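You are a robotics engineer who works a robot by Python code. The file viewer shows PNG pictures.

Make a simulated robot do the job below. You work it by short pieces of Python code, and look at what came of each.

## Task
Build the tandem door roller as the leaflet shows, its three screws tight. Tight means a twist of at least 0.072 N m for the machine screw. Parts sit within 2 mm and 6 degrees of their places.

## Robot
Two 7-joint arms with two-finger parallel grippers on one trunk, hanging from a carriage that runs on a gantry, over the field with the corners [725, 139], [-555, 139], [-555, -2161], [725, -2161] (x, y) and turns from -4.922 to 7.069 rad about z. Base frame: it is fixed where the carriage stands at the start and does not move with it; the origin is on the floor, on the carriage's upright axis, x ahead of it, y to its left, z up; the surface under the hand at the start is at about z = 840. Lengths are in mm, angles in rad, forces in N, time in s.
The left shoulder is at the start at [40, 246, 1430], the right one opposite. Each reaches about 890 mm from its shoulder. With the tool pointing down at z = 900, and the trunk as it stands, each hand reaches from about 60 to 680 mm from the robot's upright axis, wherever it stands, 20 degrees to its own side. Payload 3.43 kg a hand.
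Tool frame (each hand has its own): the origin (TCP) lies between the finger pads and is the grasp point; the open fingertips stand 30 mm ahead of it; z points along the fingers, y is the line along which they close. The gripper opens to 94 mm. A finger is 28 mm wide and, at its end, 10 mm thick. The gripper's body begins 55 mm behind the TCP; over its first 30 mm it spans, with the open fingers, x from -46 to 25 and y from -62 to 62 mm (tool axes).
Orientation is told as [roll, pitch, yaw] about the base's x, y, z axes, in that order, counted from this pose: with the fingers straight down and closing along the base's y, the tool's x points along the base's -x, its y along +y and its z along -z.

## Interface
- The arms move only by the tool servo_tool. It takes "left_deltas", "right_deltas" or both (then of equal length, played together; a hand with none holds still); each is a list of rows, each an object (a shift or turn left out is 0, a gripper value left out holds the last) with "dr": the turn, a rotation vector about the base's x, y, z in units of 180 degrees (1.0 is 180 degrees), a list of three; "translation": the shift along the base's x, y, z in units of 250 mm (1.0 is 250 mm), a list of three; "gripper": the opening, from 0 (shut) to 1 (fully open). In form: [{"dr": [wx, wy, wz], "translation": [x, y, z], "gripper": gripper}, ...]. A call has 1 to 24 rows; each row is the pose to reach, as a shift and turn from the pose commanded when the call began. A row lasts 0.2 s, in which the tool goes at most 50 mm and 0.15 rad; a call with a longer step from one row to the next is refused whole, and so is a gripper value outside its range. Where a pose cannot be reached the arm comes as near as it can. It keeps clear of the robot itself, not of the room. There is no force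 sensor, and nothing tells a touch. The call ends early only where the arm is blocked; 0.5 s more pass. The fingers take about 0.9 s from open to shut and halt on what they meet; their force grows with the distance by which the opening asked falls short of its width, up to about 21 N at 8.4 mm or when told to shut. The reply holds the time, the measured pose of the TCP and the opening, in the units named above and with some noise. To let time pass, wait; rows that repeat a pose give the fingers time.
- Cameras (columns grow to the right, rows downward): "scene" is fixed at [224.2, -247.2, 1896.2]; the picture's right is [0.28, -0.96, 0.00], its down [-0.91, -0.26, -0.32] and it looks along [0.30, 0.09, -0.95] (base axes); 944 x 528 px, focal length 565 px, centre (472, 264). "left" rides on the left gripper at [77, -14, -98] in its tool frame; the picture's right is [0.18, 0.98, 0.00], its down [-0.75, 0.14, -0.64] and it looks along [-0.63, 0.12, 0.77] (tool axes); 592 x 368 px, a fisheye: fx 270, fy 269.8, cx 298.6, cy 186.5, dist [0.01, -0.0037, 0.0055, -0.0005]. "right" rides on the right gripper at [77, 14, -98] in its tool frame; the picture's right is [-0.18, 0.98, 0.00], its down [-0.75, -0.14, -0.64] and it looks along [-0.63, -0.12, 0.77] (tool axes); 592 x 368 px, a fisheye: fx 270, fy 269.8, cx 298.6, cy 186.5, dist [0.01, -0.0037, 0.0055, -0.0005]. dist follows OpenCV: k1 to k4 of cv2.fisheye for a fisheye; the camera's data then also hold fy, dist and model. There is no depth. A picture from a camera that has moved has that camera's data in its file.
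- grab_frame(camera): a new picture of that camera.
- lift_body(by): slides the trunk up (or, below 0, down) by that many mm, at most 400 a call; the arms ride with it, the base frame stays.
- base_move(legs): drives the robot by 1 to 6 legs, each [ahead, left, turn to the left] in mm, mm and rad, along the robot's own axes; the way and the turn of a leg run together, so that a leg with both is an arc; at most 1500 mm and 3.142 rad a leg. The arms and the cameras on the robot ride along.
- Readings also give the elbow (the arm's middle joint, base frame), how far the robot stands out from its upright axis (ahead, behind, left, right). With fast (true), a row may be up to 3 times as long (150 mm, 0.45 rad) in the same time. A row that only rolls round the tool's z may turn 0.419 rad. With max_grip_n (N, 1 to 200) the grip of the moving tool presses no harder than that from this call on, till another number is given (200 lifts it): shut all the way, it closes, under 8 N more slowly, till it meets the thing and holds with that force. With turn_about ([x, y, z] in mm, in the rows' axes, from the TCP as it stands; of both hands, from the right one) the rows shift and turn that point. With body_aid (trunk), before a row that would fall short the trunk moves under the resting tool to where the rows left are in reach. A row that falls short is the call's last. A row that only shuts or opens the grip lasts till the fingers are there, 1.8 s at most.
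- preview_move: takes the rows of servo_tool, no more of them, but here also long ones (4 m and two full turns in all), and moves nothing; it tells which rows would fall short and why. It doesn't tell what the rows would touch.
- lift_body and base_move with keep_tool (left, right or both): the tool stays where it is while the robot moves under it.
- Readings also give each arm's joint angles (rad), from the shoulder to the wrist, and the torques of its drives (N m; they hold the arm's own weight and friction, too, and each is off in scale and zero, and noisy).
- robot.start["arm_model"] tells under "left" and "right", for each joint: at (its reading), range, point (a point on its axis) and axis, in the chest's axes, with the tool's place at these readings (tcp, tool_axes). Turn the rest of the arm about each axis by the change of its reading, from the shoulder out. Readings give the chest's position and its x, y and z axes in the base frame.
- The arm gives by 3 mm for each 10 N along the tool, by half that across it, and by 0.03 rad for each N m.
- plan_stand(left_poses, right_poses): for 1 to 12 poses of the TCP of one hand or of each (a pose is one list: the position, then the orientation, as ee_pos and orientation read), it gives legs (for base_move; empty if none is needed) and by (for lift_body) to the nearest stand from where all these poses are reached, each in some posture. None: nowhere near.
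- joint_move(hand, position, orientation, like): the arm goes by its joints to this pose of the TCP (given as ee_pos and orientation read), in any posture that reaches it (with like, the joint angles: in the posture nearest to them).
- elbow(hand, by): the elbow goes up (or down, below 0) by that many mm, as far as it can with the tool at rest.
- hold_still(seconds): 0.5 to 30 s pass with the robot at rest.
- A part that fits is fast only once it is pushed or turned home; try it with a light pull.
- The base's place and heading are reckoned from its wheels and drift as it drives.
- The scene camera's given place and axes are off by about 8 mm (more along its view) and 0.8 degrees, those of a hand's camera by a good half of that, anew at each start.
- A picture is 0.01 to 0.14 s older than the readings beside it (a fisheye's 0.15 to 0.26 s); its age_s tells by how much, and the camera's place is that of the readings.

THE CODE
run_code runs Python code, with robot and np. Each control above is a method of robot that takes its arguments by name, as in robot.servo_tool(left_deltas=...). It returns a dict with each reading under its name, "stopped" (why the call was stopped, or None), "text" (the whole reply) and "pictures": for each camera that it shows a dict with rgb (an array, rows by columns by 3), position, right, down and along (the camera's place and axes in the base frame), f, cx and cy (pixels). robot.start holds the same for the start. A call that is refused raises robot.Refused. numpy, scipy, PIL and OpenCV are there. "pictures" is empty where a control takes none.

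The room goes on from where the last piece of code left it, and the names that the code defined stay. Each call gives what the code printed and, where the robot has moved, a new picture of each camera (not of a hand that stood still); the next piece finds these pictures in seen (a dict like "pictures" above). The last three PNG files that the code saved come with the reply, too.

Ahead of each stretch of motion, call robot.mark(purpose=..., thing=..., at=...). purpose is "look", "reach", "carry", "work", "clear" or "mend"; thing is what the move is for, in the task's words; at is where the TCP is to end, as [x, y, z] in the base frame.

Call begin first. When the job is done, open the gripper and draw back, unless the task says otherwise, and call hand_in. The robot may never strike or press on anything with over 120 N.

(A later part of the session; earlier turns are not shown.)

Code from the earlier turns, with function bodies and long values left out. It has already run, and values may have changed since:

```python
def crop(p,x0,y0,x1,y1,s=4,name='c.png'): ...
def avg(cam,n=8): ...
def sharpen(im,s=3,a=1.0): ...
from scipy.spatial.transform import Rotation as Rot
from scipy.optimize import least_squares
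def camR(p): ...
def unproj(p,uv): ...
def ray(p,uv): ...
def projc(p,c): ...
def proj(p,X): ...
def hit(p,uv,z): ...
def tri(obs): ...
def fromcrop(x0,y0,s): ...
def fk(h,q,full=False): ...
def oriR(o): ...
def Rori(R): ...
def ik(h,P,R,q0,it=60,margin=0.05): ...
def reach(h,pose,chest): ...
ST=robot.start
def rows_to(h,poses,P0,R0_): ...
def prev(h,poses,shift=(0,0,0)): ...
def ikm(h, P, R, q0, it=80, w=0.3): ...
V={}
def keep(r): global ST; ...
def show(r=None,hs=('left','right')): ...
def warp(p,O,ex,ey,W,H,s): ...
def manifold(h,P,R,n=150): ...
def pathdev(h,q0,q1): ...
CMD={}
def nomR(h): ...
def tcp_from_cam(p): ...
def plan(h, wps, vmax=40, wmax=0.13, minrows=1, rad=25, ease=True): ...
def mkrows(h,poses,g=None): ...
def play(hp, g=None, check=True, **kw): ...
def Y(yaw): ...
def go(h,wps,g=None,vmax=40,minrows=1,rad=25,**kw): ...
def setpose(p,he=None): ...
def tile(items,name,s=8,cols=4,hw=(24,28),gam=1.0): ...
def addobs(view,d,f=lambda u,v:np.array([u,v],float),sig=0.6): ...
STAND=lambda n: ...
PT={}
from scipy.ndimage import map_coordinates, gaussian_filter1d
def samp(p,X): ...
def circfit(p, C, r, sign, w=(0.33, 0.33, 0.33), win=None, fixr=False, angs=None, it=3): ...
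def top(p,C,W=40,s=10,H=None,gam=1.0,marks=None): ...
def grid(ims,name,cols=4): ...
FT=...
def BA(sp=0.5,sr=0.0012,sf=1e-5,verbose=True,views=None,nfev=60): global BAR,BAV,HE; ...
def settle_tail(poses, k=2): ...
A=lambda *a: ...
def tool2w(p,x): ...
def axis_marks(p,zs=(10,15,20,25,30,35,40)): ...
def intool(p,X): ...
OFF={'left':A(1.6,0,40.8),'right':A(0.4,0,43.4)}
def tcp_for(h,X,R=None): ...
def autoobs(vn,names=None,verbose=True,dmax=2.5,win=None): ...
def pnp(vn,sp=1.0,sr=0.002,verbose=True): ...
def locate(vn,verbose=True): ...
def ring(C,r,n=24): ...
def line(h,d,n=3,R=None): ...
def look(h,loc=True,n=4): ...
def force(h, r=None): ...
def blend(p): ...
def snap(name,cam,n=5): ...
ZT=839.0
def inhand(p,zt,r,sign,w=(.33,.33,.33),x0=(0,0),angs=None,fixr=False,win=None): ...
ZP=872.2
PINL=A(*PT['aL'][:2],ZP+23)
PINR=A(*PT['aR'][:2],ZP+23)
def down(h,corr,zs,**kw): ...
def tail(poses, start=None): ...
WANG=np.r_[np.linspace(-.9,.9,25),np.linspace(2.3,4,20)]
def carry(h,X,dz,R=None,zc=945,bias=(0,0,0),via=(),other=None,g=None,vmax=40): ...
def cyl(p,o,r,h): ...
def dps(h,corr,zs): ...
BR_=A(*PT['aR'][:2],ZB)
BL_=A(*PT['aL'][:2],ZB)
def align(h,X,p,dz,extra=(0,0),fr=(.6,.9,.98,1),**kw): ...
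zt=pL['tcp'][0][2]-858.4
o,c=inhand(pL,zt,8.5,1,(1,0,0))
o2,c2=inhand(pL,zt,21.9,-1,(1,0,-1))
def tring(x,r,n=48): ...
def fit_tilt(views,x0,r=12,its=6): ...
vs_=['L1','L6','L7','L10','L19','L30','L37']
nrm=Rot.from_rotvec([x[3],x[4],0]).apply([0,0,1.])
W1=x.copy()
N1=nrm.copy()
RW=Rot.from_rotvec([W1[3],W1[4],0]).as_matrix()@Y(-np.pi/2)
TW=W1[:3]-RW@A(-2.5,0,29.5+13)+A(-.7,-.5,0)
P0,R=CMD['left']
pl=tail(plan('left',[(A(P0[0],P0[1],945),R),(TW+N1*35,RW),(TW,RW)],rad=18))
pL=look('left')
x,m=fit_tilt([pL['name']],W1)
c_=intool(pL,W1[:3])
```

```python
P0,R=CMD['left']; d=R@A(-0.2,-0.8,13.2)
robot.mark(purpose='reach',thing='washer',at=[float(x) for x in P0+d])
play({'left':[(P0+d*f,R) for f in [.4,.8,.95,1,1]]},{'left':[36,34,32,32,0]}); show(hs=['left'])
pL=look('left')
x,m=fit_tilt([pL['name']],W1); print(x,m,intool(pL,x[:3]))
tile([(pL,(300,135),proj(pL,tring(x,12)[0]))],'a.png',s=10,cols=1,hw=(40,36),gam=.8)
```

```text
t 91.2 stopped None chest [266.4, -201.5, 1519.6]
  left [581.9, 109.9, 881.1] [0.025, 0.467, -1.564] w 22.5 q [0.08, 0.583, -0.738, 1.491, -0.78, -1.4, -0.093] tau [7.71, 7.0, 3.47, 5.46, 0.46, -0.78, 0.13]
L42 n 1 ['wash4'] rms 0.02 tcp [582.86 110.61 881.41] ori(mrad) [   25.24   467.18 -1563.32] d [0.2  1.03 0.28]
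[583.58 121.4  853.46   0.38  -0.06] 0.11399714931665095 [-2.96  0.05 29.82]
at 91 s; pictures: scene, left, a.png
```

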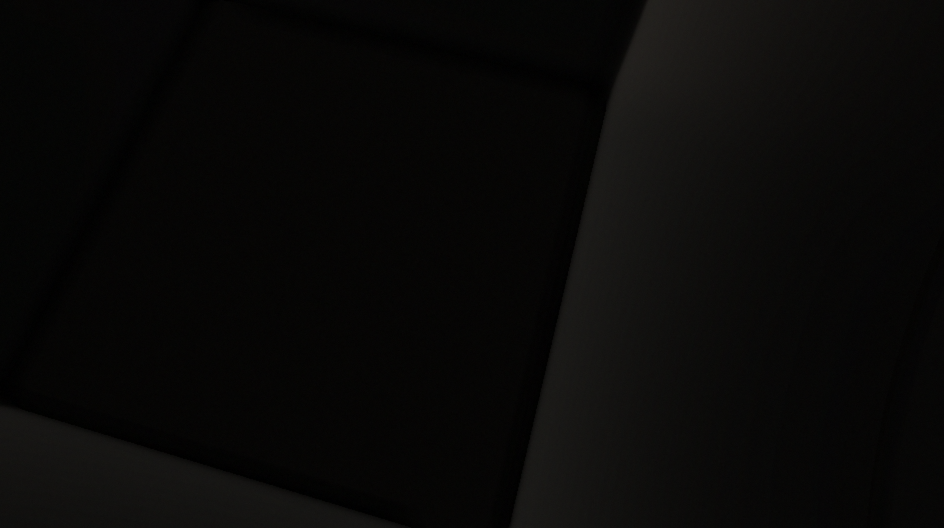

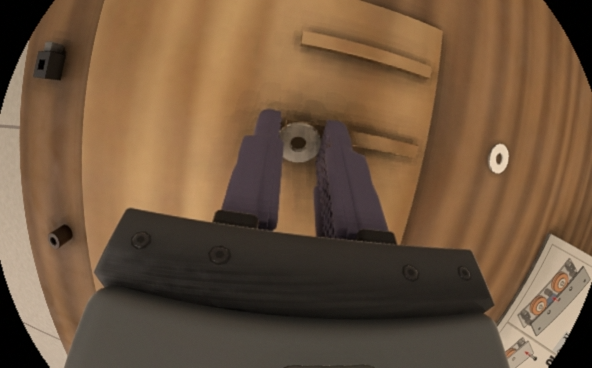

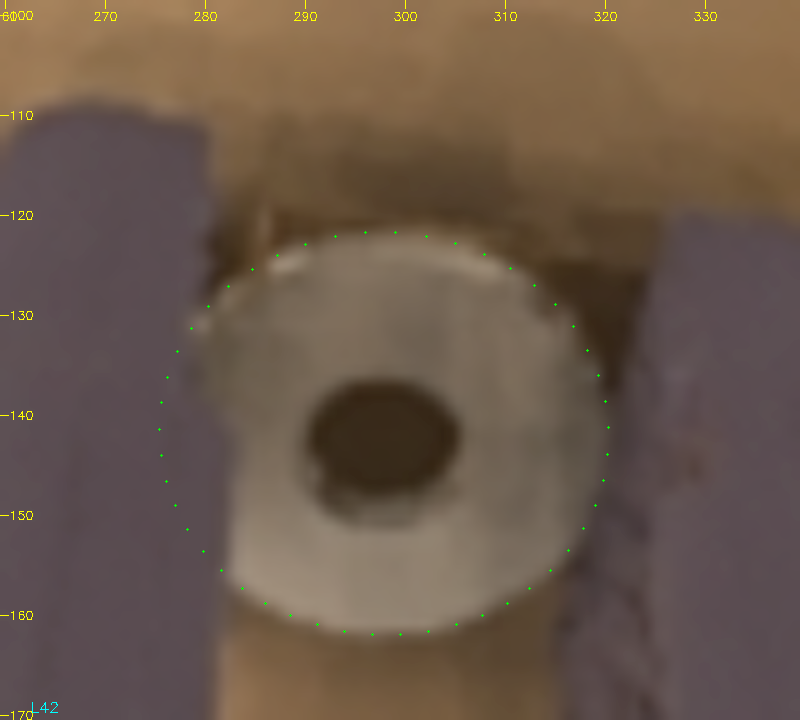

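```python
OFF['left']=A(-3.1,0.05,31.5); R=Y(-np.pi/2)
robot.mark(purpose='carry',thing='washer',at=[535.5,-244,918])
T=tcp_for('left',PINR+A(0,0,3),R)+A(-1.0,-.4,0); P0,Ra=CMD['left']
ps=tail(plan('left',[(P0+N1*45,Ra),(A(560,0,948),R),(A(T[0],T[1],946),R),(T,R)],rad=25))
play({'left':ps}); show(hs=['left']); pL=look('left'); print('err',tool2w(pL,OFF['left'])-PINR,CMD['left'][0]-pL['tcp'][0])
tile([(pL,(300,135),proj(pL,np.r_[ring(PINR,3),cyl(pL,OFF['left'],4.4,2),ring(tool2w(pL,OFF['left']-A(0,0,2)),12,48)]))],'a.png',s=12,cols=1,hw=(32,32),gam=.8)
```

```text
t 94.5 stopped None chest [266.4, -201.4, 1519.6]
  left [536.1, -244.6, 930.9] [-0.003, 0.002, -1.57] w 22.5 q [0.066, 0.045, -0.841, 1.48, -0.785, -1.459, 0.051] tau [5.52, -6.19, 0.28, 8.08, 0.25, -0.36, 0.08]
L43 n 6 ['hM', 'b2a', 'b2b', 'b3a', 'b3b', 'b3c'] rms 0.07 tcp [ 535.82 -244.64  930.36] ori(mrad) [   -3.11     1.84 -1568.02] d [-0.25  0.34 -0.24]
err [ 0.34 -0.48  3.66] [-1.43  0.14 -0.66]
at 95 s; pictures: scene, left, a.png
```

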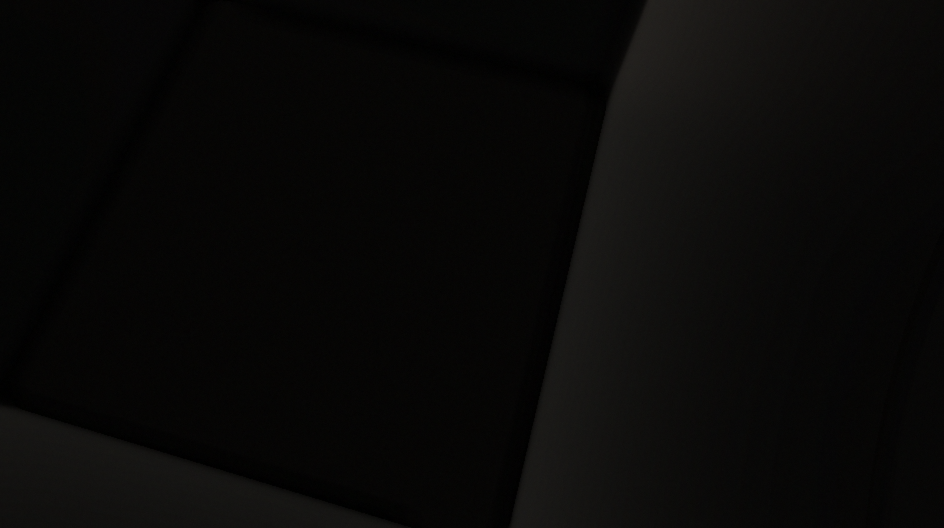

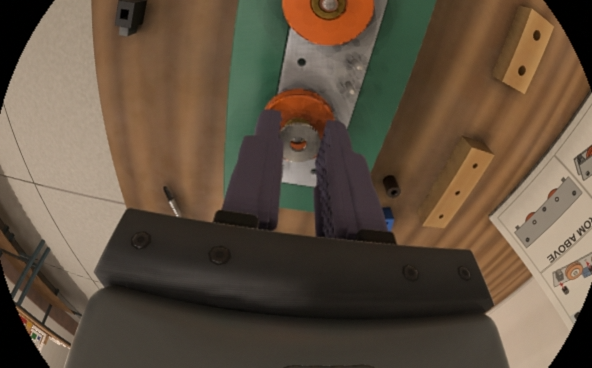

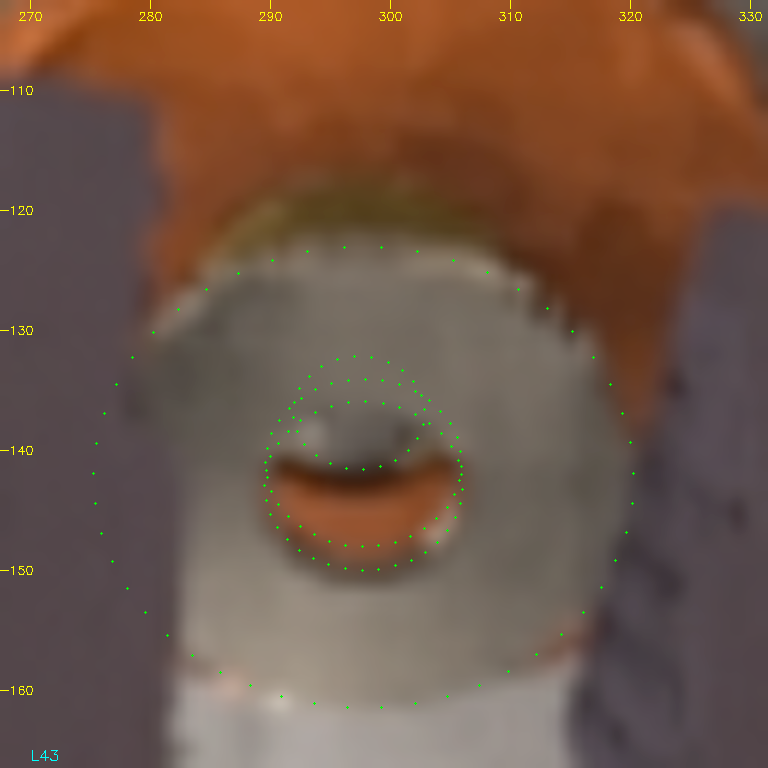

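```python
down('left',(-0.25,0.5),[1.5,3.2,5,8,11,12.2,12.2]); show(hs=['left'])
pL=look('left'); print('err',tool2w(pL,OFF['left'])-BR_,CMD['left'][0]-pL['tcp'][0])
tile([(pL,(300,142))],'a.png',s=10,cols=1,hw=(36,36),gam=.8)
```

```text
t 96.0 stopped None chest [266.5, -201.4, 1519.7]
  left [534.7, -244.1, 917.8] [-0.001, 0.002, -1.57] w 22.5 q [0.091, 0.059, -0.881, 1.443, -0.757, -1.415, 0.056] tau [6.5, -5.83, 0.55, 6.51, 0.26, -0.23, 0.07]
L44 n 6 ['hM', 'b2a', 'b2b', 'b3a', 'b3b', 'b3c'] rms 0.08 tcp [ 535.26 -243.7   918.52] ori(mrad) [   -0.91     2.89 -1567.65] d [0.04 0.69 0.44]
err [-0.15  0.49  0.51] [-1.12 -0.3  -1.02]
at 96 s; pictures: scene, left, a.png
```

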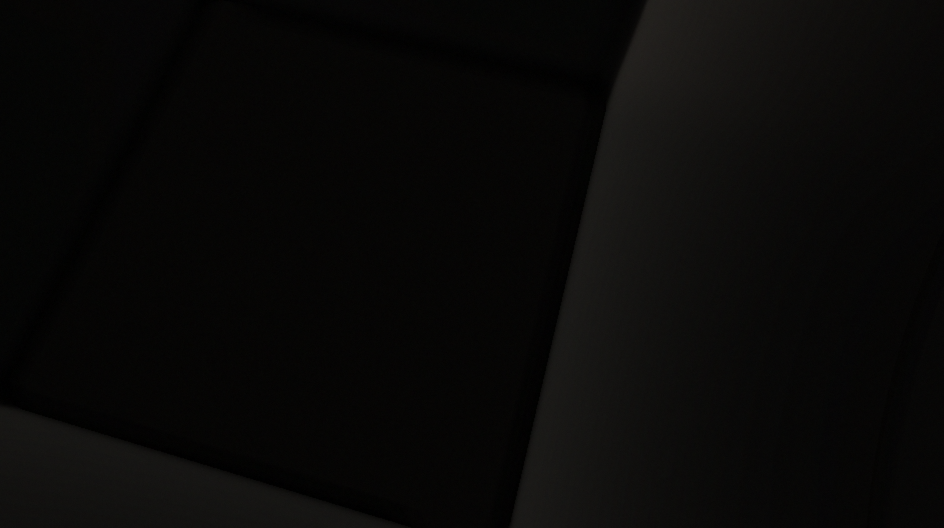

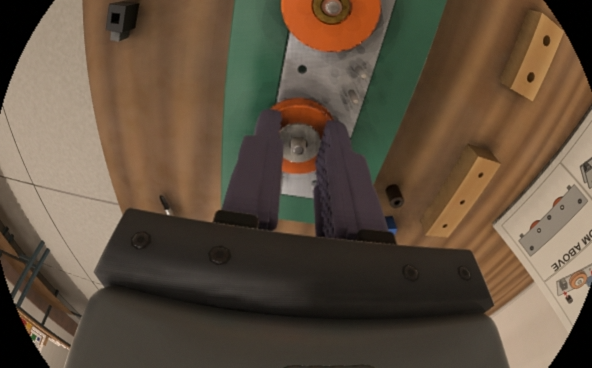

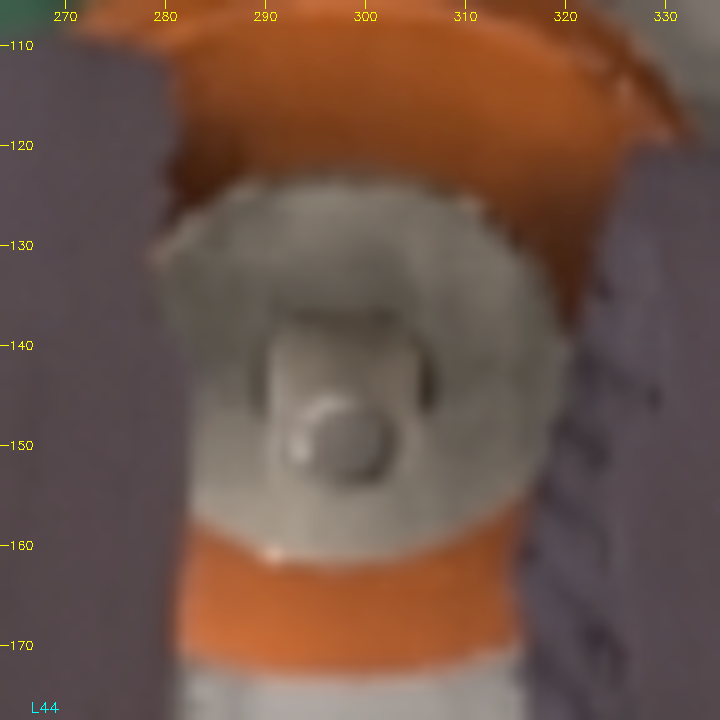

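```python
robot.mark(purpose='clear',thing='washer',at=[535,-244,945])
play({'left':line('left',[0.2,0,0.8],1)},{'left':30})
P0,R=CMD['left']; W=A(*PT['wash4'][:2],885)+A(-1,-1,0)
robot.mark(purpose='reach',thing='washer',at=[float(x) for x in W])
pl=tail(plan('left',[(A(P0[0],P0[1],943),R),(A(W[0],W[1],925),R),(W,R)],rad=18))
play({'left':pl},{'left':[30,30,30,36]}); show(hs=['left'])
FT.pop('wash4')
pL=look('left')
cw=circfit(pL,[*PT['wash4'][:2],ZT+2],12,-1,w=(0,0,1)); print(cw['C'],cw['r'],cw['mad'],cw['inl'],'in tool',intool(pL,cw['C']))
grid([top(V[v],[644.5,-351,854.6],40,10,40,gam=.7) for v in ['R7','R8','R21','L26']]+[top(V[v],[560,-211,884],40,10,40) for v in ['R10','R19','L10','L43']],'a.png',4)
grid([top(V[v],[530,-286,886],30,13,30) for v in ['R9','R10','R19','L26']]+[top(V[v],[530,-136,886],30,13,30) for v in ['L10','L19','L39','L40']],'b.png',4)
```

```text
t 100.5 stopped None chest [266.4, -201.4, 1519.8]
  left [744.3, 140.8, 886.3] [0.0, -0.003, -1.569] w 36.1 q [0.365, 0.372, -0.227, 0.908, -0.909, -1.021, -0.649] tau [13.19, 7.15, 2.87, 6.52, 0.23, -0.34, 0.12]
L45 n 0 [] rms nan tcp [745.51 139.4  885.89] ori(mrad) [   -0.    -3. -1569.] d [0. 0. 0.]
[744.37 139.5  841.  ] 11.981039621957681 0.15906618684955262 0.8611111111111112 in tool [ 0.24 -1.14 44.89]
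at 100 s; pictures: scene, left, a.png, b.png
```

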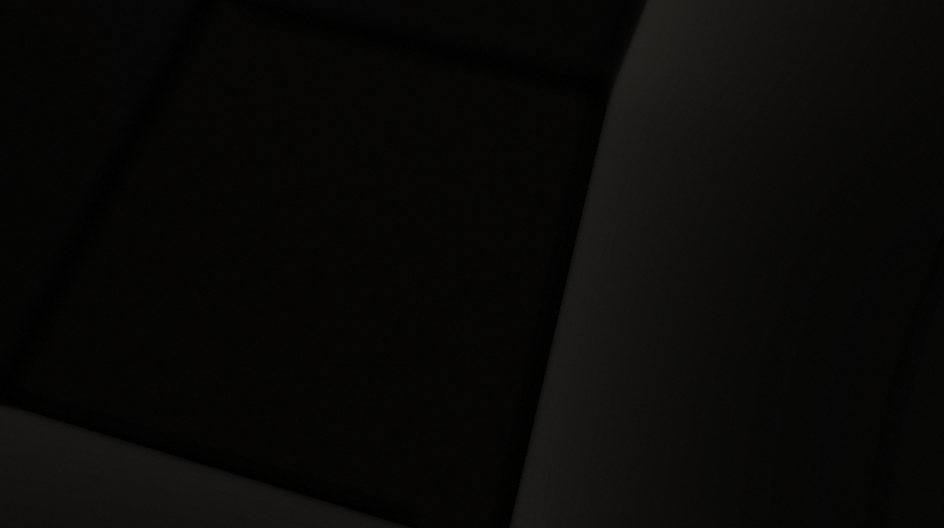

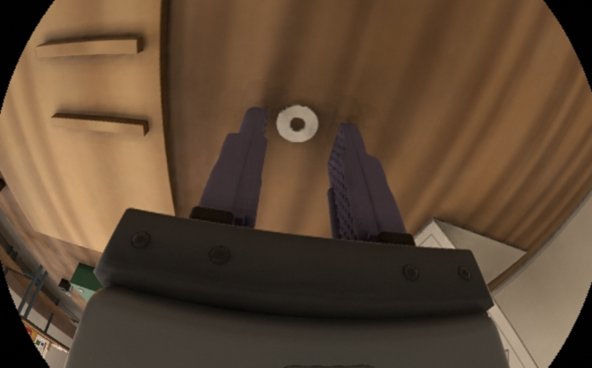

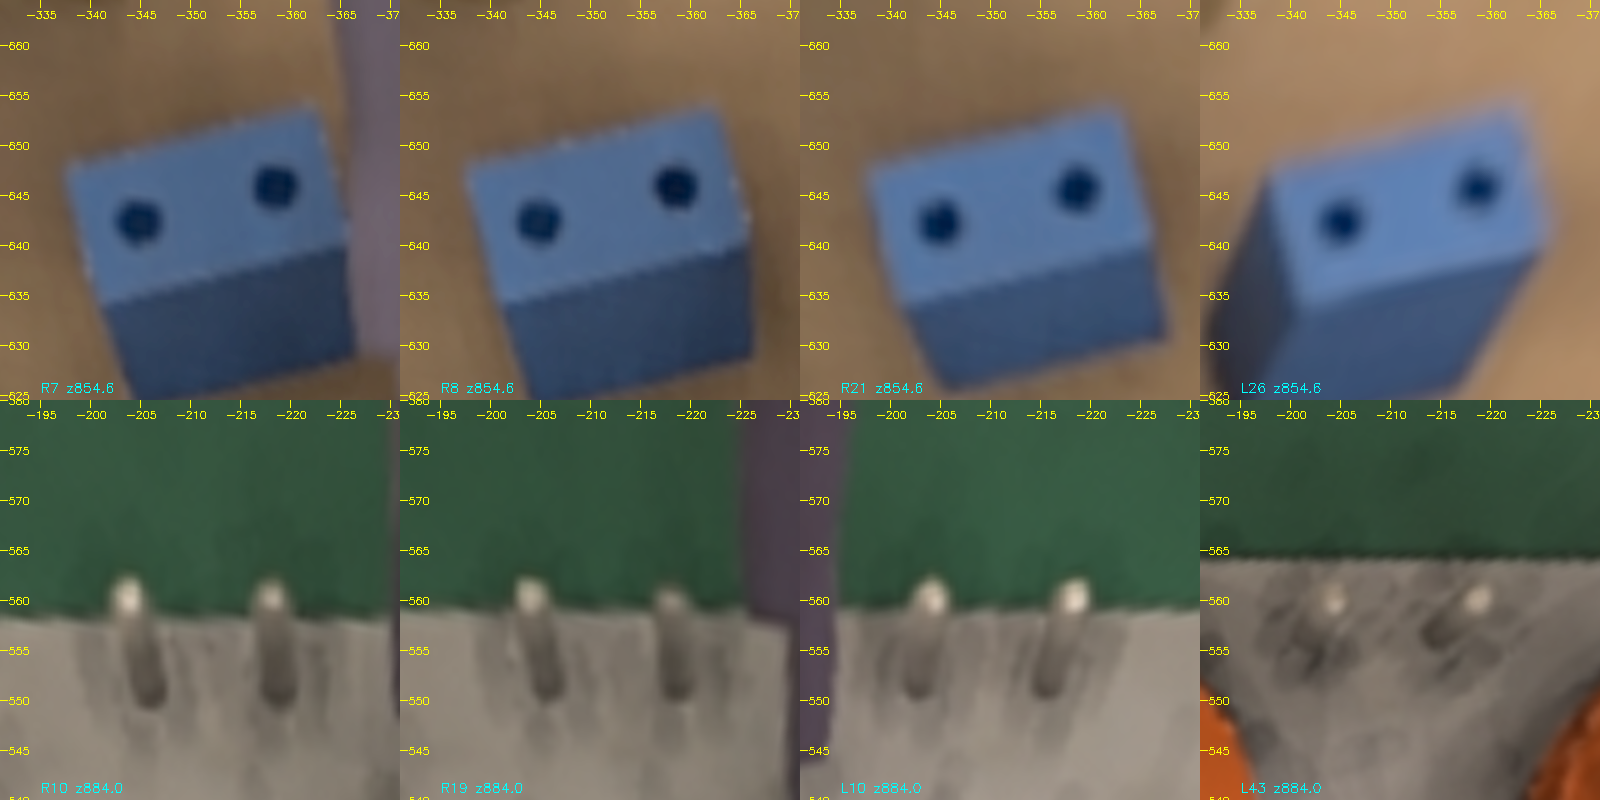

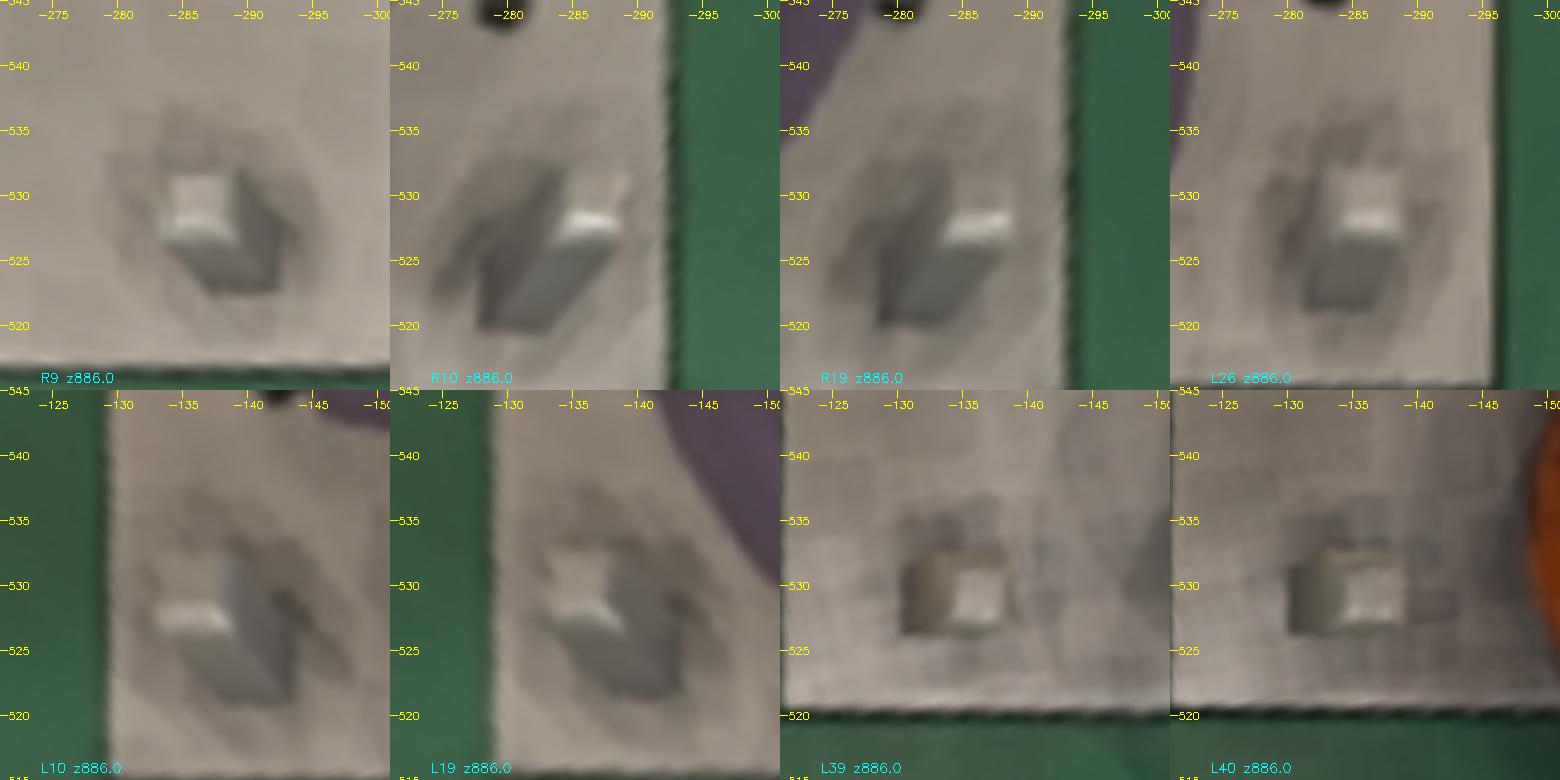

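```python
BC=A(644.05,-351.7,854.8); RB=Y(0.252); TB=BC-RB@A(10.4,0,39.5)+A(-1,0,0)
robot.mark(purpose='reach',thing='washer and blue block',at=[744.4,139.5,870.5])
pl=dps('left',(-1.0,0.2),[5,11.5,15.2,16.3,16.3,16.3])
pr_=tail(plan('right',[(TB+A(0,0,25),RB),(TB,RB)],vmax=30,rad=15))
play({'left':pl,'right':pr_},{'left':[36,36,34,34,34,0],'right':36}); show()
pL=look('left'); pR=look('right')
o,c=inhand(pL,29.7,12,-1,(0,0,1),angs=WANG)
def blue_holes(p,z,g1,g2):
    a=circfit(p,[*g1[:2],z],2.3,1,w=(0,.3,1)); b=circfit(p,[*g2[:2],z],2.3,1,w=(0,.3,1)); d=a['C']-b['C']
    print('holes',a['C'],b['C'],a['r'],b['r'],a['inl'],b['inl'],'len',np.linalg.norm(d),'yaw',np.arctan2(-d[0],d[1])); return (a['C']+b['C'])/2,np.arctan2(-d[0],d[1])
bc,by=blue_holes(pR,854.8,(642.3,-344.9),(645.8,-358.5)); print(intool(pR,bc))
tile([(pL,(300,135),proj(pL,c['E'])),(pR,(292,135))],'a.png',s=9,cols=2,hw=(42,36),gam=.8)
```

```text
t 102.3 stopped None chest [266.6, -201.4, 1519.8]
  left [742.9, 140.9, 870.7] [0.0, -0.001, -1.569] w 22.9 q [0.379, 0.368, -0.265, 0.848, -0.845, -0.976, -0.693] tau [12.1, 6.42, 2.23, 5.41, 0.2, -0.37, 0.09]
  right [652.9, -349.3, 894.1] [0.003, 0.002, 0.249] w 35.4 q [0.738, 0.48, -1.484, 1.323, -1.016, -0.6, 1.958] tau [15.68, 0.33, 5.9, 3.2, -0.02, 0.23, -0.01]
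L46 n 0 [] rms nan tcp [744.4  139.82 870.49] ori(mrad) [    0.    -1. -1569.] d [0. 0. 0.]
R22 n 5 ['b2a', 'b2b', 'b3b', 'cov_h1', 'jigBR'] rms 0.20 tcp [ 653.52 -349.93  893.89] ori(mrad) [  2.07   1.64 249.61] d [-0.34  0.09  0.33]
inhand [-1.51  0.34 29.7 ] r 11.76 mad 0.15 inl 0.56
holes [ 642.31 -345.06  854.8 ] [ 645.81 -358.75  854.8 ] 2.2719083420202026 2.2354465092033022 1.0 1.0 len 14.133548184321699 yaw 0.25030607301107477
[ 9.59  0.34 39.11]
at 102 s; pictures: scene, right, left, a.png
```

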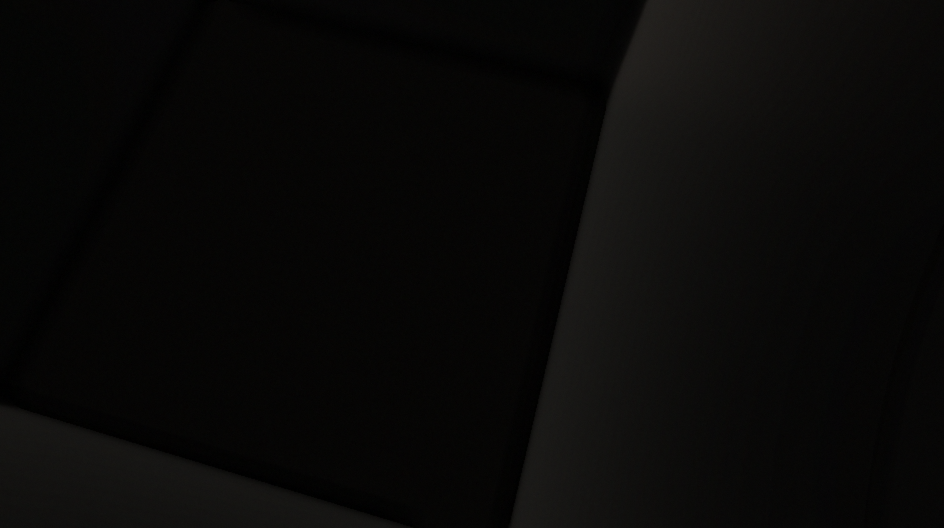

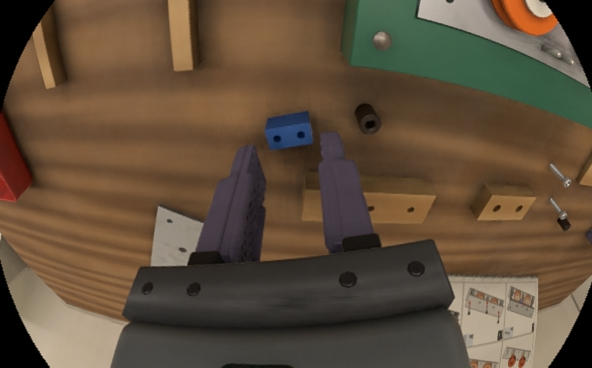

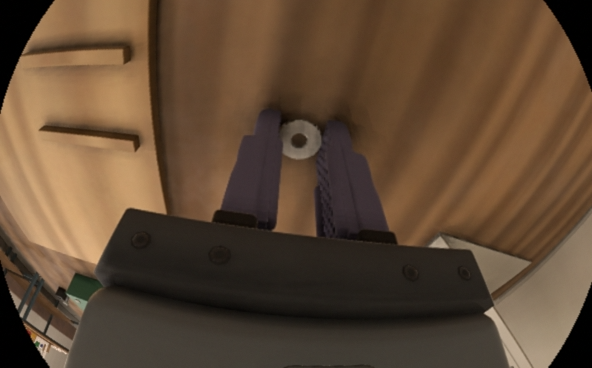

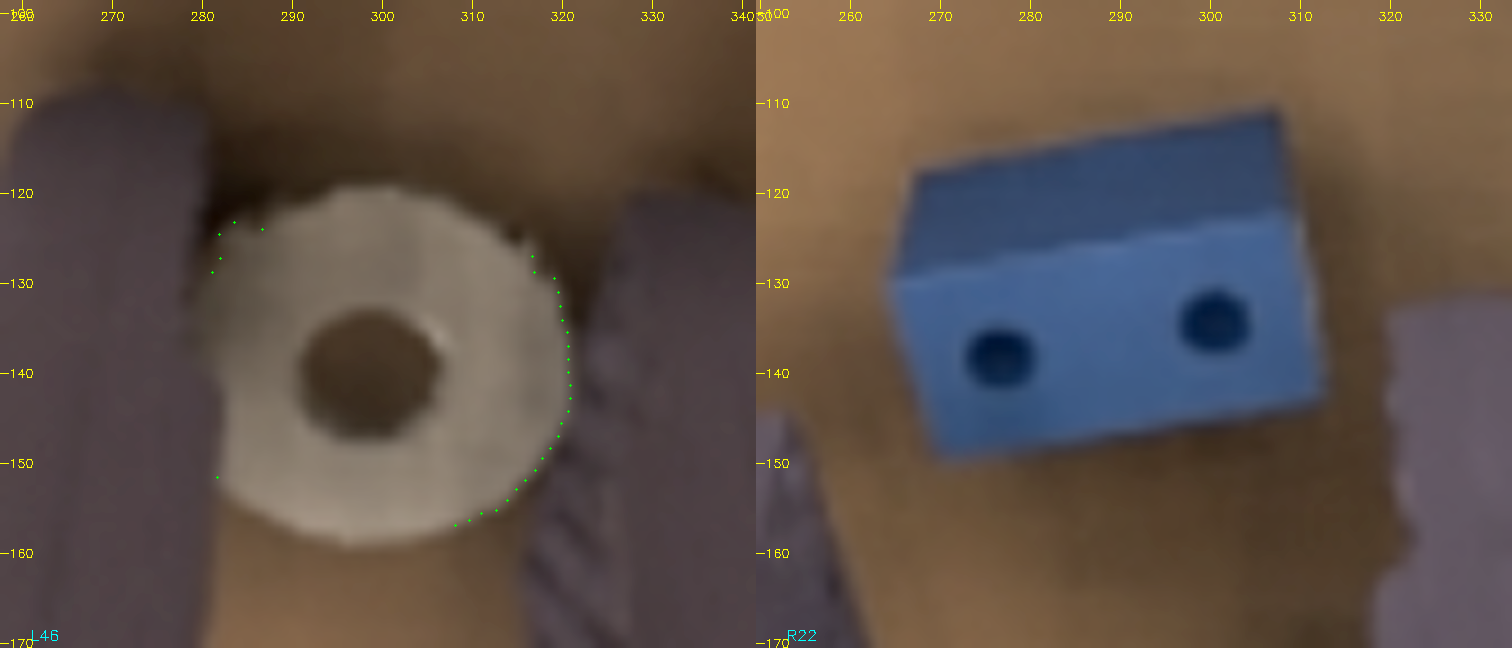

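```python
OFF['left']=A(-1.25,0.1,31.5)
P0,R=CMD['right']; d=R@A(-0.8,0.3,16.6)
pr_=[(P0+d*f,R) for f in [.35,.75,.95,1,1]]
robot.mark(purpose='carry',thing='washer',at=[535.5,-174,918])
pL,e=carry('left',PINL,3,bias=(-.7,-0.5,0),zc=943,other={'right':pr_},g={'right':[36,36,36,34,34,0]})
pR=look('right'); bc,by=blue_holes(pR,854.8,(642.3,-344.9),(645.8,-358.5)); print(intool(pR,bc),by-Rori(pR['tcp'][1])[2])
tile([(pL,(300,135),proj(pL,np.r_[ring(PINL,3),cyl(pL,OFF['left'],4.4,2),ring(tool2w(pL,OFF['left']-A(0,0,2)),12,48)])),(pR,(290,150))],'a.png',s=10,cols=2,hw=(38,34),gam=.8)
```

```text
t 105.6 stopped None chest [266.5, -201.4, 1519.8]
  left [534.1, -174.9, 929.9] [-0.002, -0.001, -1.569] w 22.9 q [-0.049, 0.15, -0.679, 1.627, -0.857, -1.456, -0.03] tau [4.62, -4.0, 0.42, 7.9, 0.2, -0.32, 0.08]
  right [654.9, -349.7, 877.4] [0.005, 0.002, 0.249] w 24.9 q [0.724, 0.454, -1.497, 1.257, -0.967, -0.583, 1.909] tau [15.34, 0.71, 5.23, 3.26, -0.04, 0.17, 0.1]
L47 n 5 ['hL', 'b2a', 'b2b', 'b3a', 'jigBL'] rms 0.11 tcp [ 534.21 -174.79  930.25] ori(mrad) [   -1.23    -0.76 -1567.2 ] d [-0.63  0.37  0.26]
err [-1.19 -1.06  3.55] cmd-vis [ 0.46  0.53 -0.55]
R23 n 3 ['b2a', 'b2b', 'jigBR'] rms 0.01 tcp [ 653.84 -349.71  876.27] ori(mrad) [  4.65   2.22 249.25] d [-1.35  0.23 -0.49]
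holes [ 641.64 -345.5   854.8 ] [ 644.96 -359.13  854.8 ] 2.2765544526490906 2.2855055919768588 0.9305555555555556 1.0 len 14.026173272301907 yaw 0.23894894936339256
[10.81 -0.02 21.5 ] -0.010304894841835832
at 106 s; pictures: scene, right, left, a.png
```

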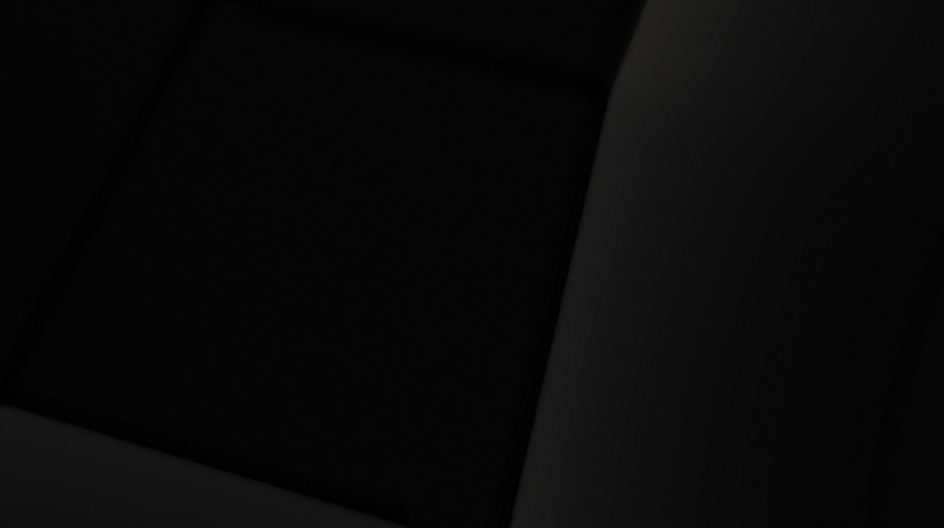

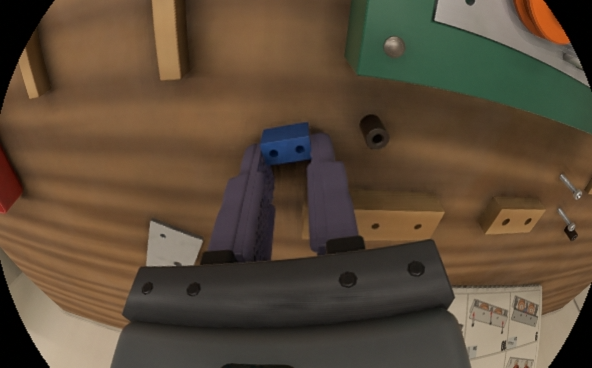

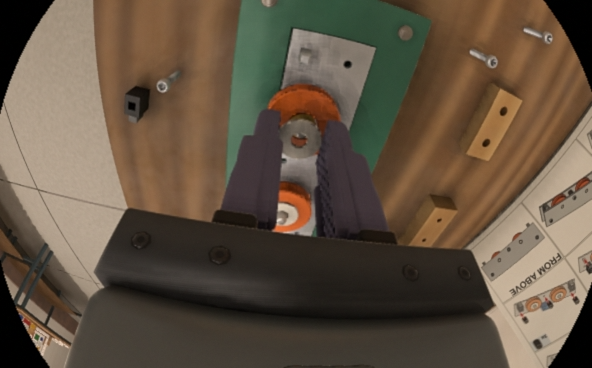

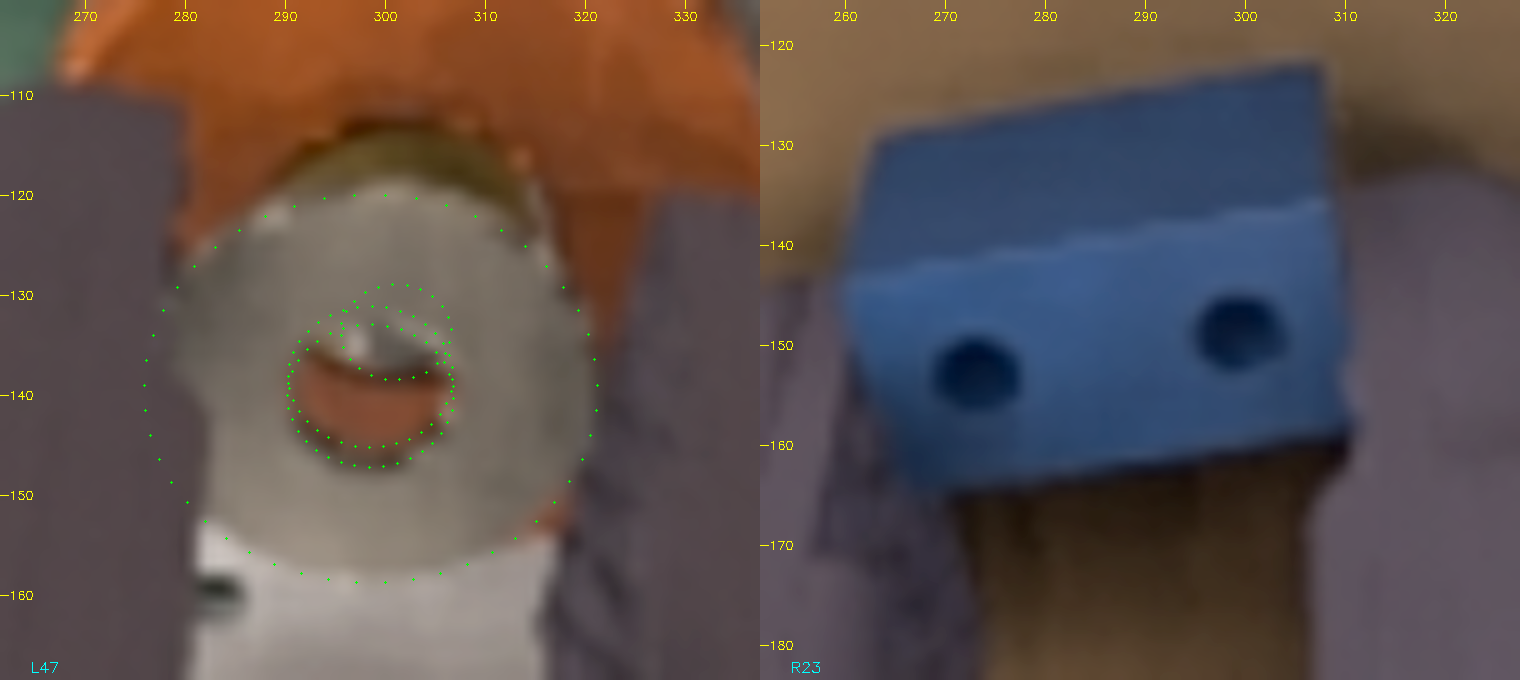

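```python
down('left',(1.05,0.8),[1.2,3.0,5,8,11,12.0,12.0]); show(hs=['left'])
pL=look('left'); print('err',tool2w(pL,OFF['left'])-BL_,CMD['left'][0]-pL['tcp'][0])
def boxpts(C,Rm,dims,n=8):
    a,b,c=np.array(dims)/2; out=[]
    cs=np.array([[sx*a,sy*b,sz*c] for sx in(-1,1) for sy in(-1,1) for sz in(-1,1)])
    for i in range(8):
        for j in range(i):
            if (cs[i]!=cs[j]).sum()==1: out+=list(np.linspace(cs[i],cs[j],n))
    return np.asarray(C)+np.array(out)@Rm.T
p=pR; tile([(pL,(300,142)),(p,(288,145),proj(p,boxpts(tool2w(p,[10.85,0,21.5+8]),p['tcp'][1],(14,26,16))))],'a.png',s=10,cols=2,hw=(36,36),gam=.8)
grid([top(V[v],[407.5,157,855],36,11,36,gam=.55) for v in ['L6','L16','L28','L29']]+[top(V[v],[410,-195,855],36,11,36,gam=.55) for v in ['R15','R16','L39','L47']],'b.png',4)
```

```text
t 107.1 stopped None chest [266.2, -201.5, 1519.8]
  left [534.8, -173.1, 918.6] [-0.005, 0.0, -1.57] w 22.9 q [-0.021, 0.169, -0.719, 1.587, -0.827, -1.414, -0.024] tau [6.02, -2.72, 1.42, 7.45, 0.66, -0.27, 0.13]
L48 n 5 ['hL', 'b2a', 'b2b', 'b3a', 'jigBL'] rms 0.12 tcp [ 536.03 -173.74  919.16] ori(mrad) [   -4.05    -0.07 -1567.9 ] d [0.69 0.09 0.86]
err [0.53 0.02 1.16] [-0.31  0.28 -1.46]
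at 107 s; pictures: scene, left, a.png, b.png
```

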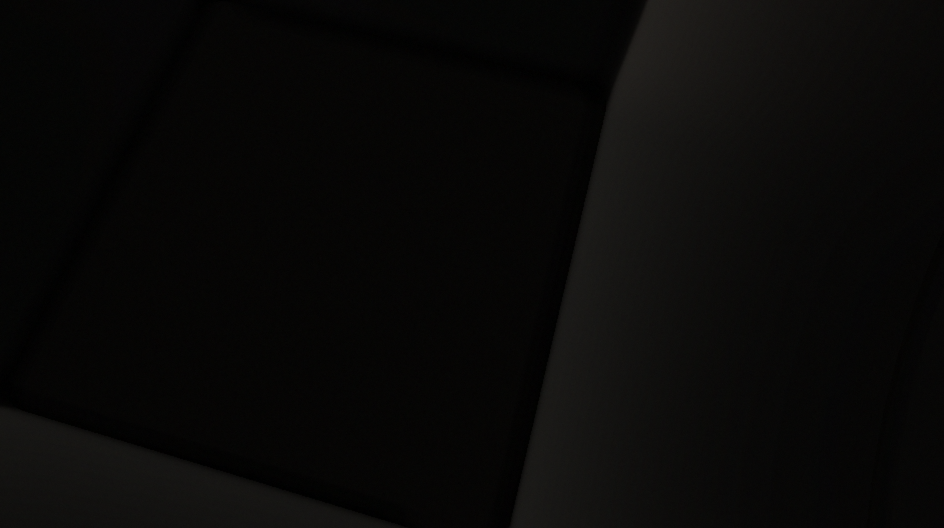

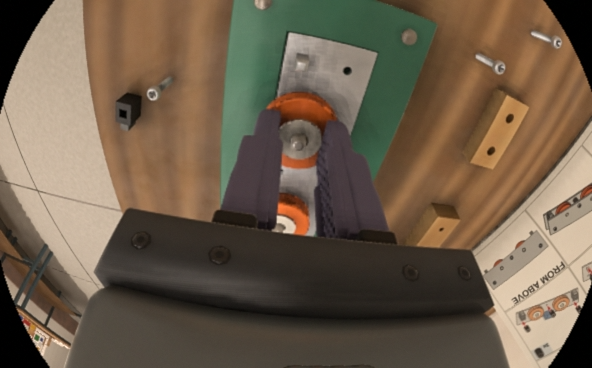

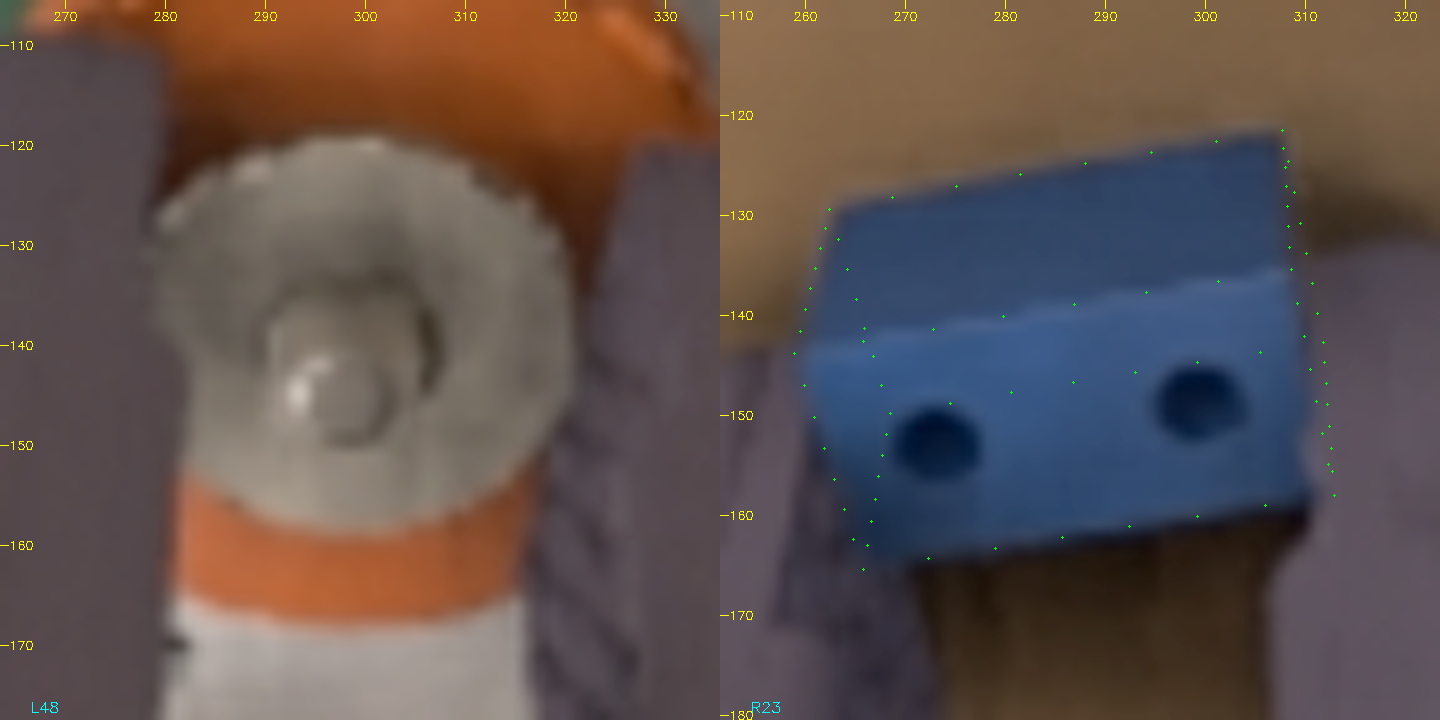

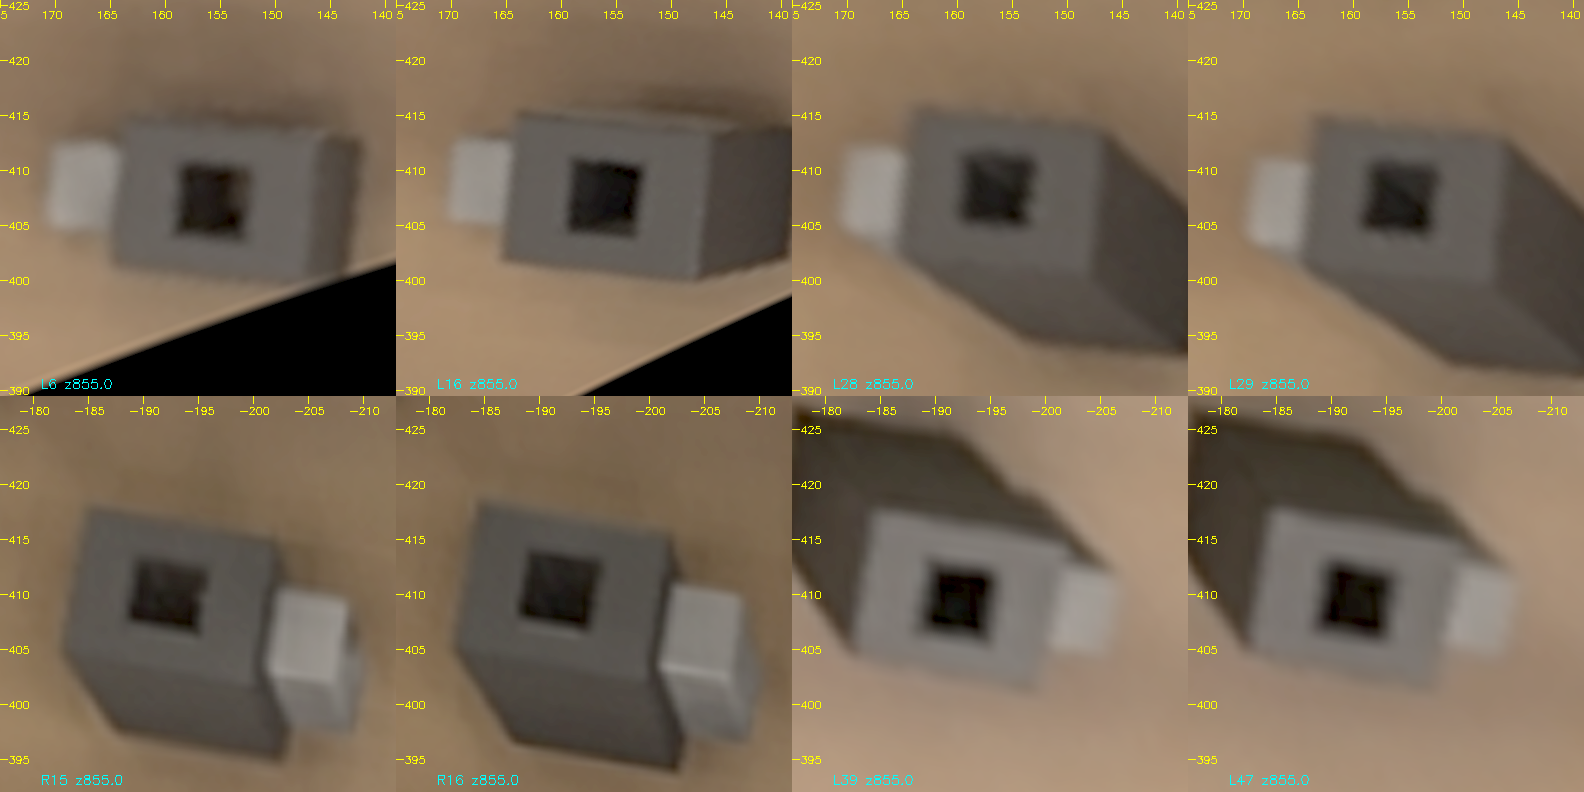

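```python
OFF['right']=A(10.85,0,37.5); BP=A(560.4,-211.1,884)
robot.mark(purpose='clear',thing='washer',at=[535,-174,945])
play({'left':line('left',[0,0,1.0],1)},{'left':30})
az=np.radians(86.2); RB1=Y(az-np.pi/2); H1=A(407.6,156,855); TB1=H1-RB1@A(0,-3.5,40)+A(-.7,-.7,0)
P0,R=CMD['left']
pl=tail(plan('left',[(A(P0[0],P0[1],943),R),(TB1+A(0,0,35),RB1),(TB1,RB1)],rad=18))
Rb=Y(0.006); T=tcp_for('right',BP+A(0,0,4),Rb)+A(-.8,0,0); P0,Ra=CMD['right']
pr_=[CMD['right']]*2+tail(plan('right',[(A(P0[0],P0[1],945),Ra),(A(T[0],T[1],945),Rb),(T,Rb)],vmax=30,rad=18))
robot.mark(purpose='carry',thing='blue block',at=[float(x) for x in T])
play({'left':pl,'right':pr_},{'left':[30,30,30,36]}); show()
pL=look('left'); pR=look('right'); print('err',tool2w(pR,OFF['right'])-BP,CMD['right'][0]-pR['tcp'][0])
def pins(z): return np.r_[ring([560.4,-204.1,z],2,16),ring([560.4,-218.1,z],2,16)]
p=pR; tile([(p,(288,135),proj(p,np.r_[boxpts(tool2w(p,[10.85,0,21.5+8]),p['tcp'][1],(14,26,16)),pins(ZP),pins(883)]))],'a.png',s=12,cols=1,hw=(40,40),gam=.8)
grid([top(pL,[407.5,159,855],36,16,36,gam=.55)],'b.png',1)
```

```text
t 111.7 stopped None chest [265.9, -201.2, 1521.4]
  left [407.1, 159.3, 896.0] [-0.004, 0.001, -0.066] w 36.1 q [-0.71, 0.117, 0.37, 1.85, -0.75, -1.079, 0.401] tau [-5.41, 4.81, 1.92, 6.37, 0.29, -0.21, 0.06]
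  right [570.4, -210.8, 925.2] [0.0, 0.0, 0.008] w 24.9 q [0.653, 0.23, -1.463, 1.422, -1.22, -0.845, 2.548] tau [14.13, -4.21, 4.87, 4.99, -0.03, 0.16, 0.1]
L49 n 0 [] rms nan tcp [407.98 159.33 896.25] ori(mrad) [ -4.   1. -66.] d [0. 0. 0.]
R24 n 8 ['hL', 'hR', 'hM', 'b2a', 'jigBL', 'jigBR', 'jigFL', 'jigFR'] rms 0.21 tcp [ 570.22 -211.44  925.5 ] ori(mrad) [ 1.39 -2.48  7.  ] d [-0.57  0.01  0.21]
err [-0.94 -0.37  3.98] [ 0.23  0.41 -0.  ]
at 112 s; pictures: scene, right, left, a.png, b.png
```

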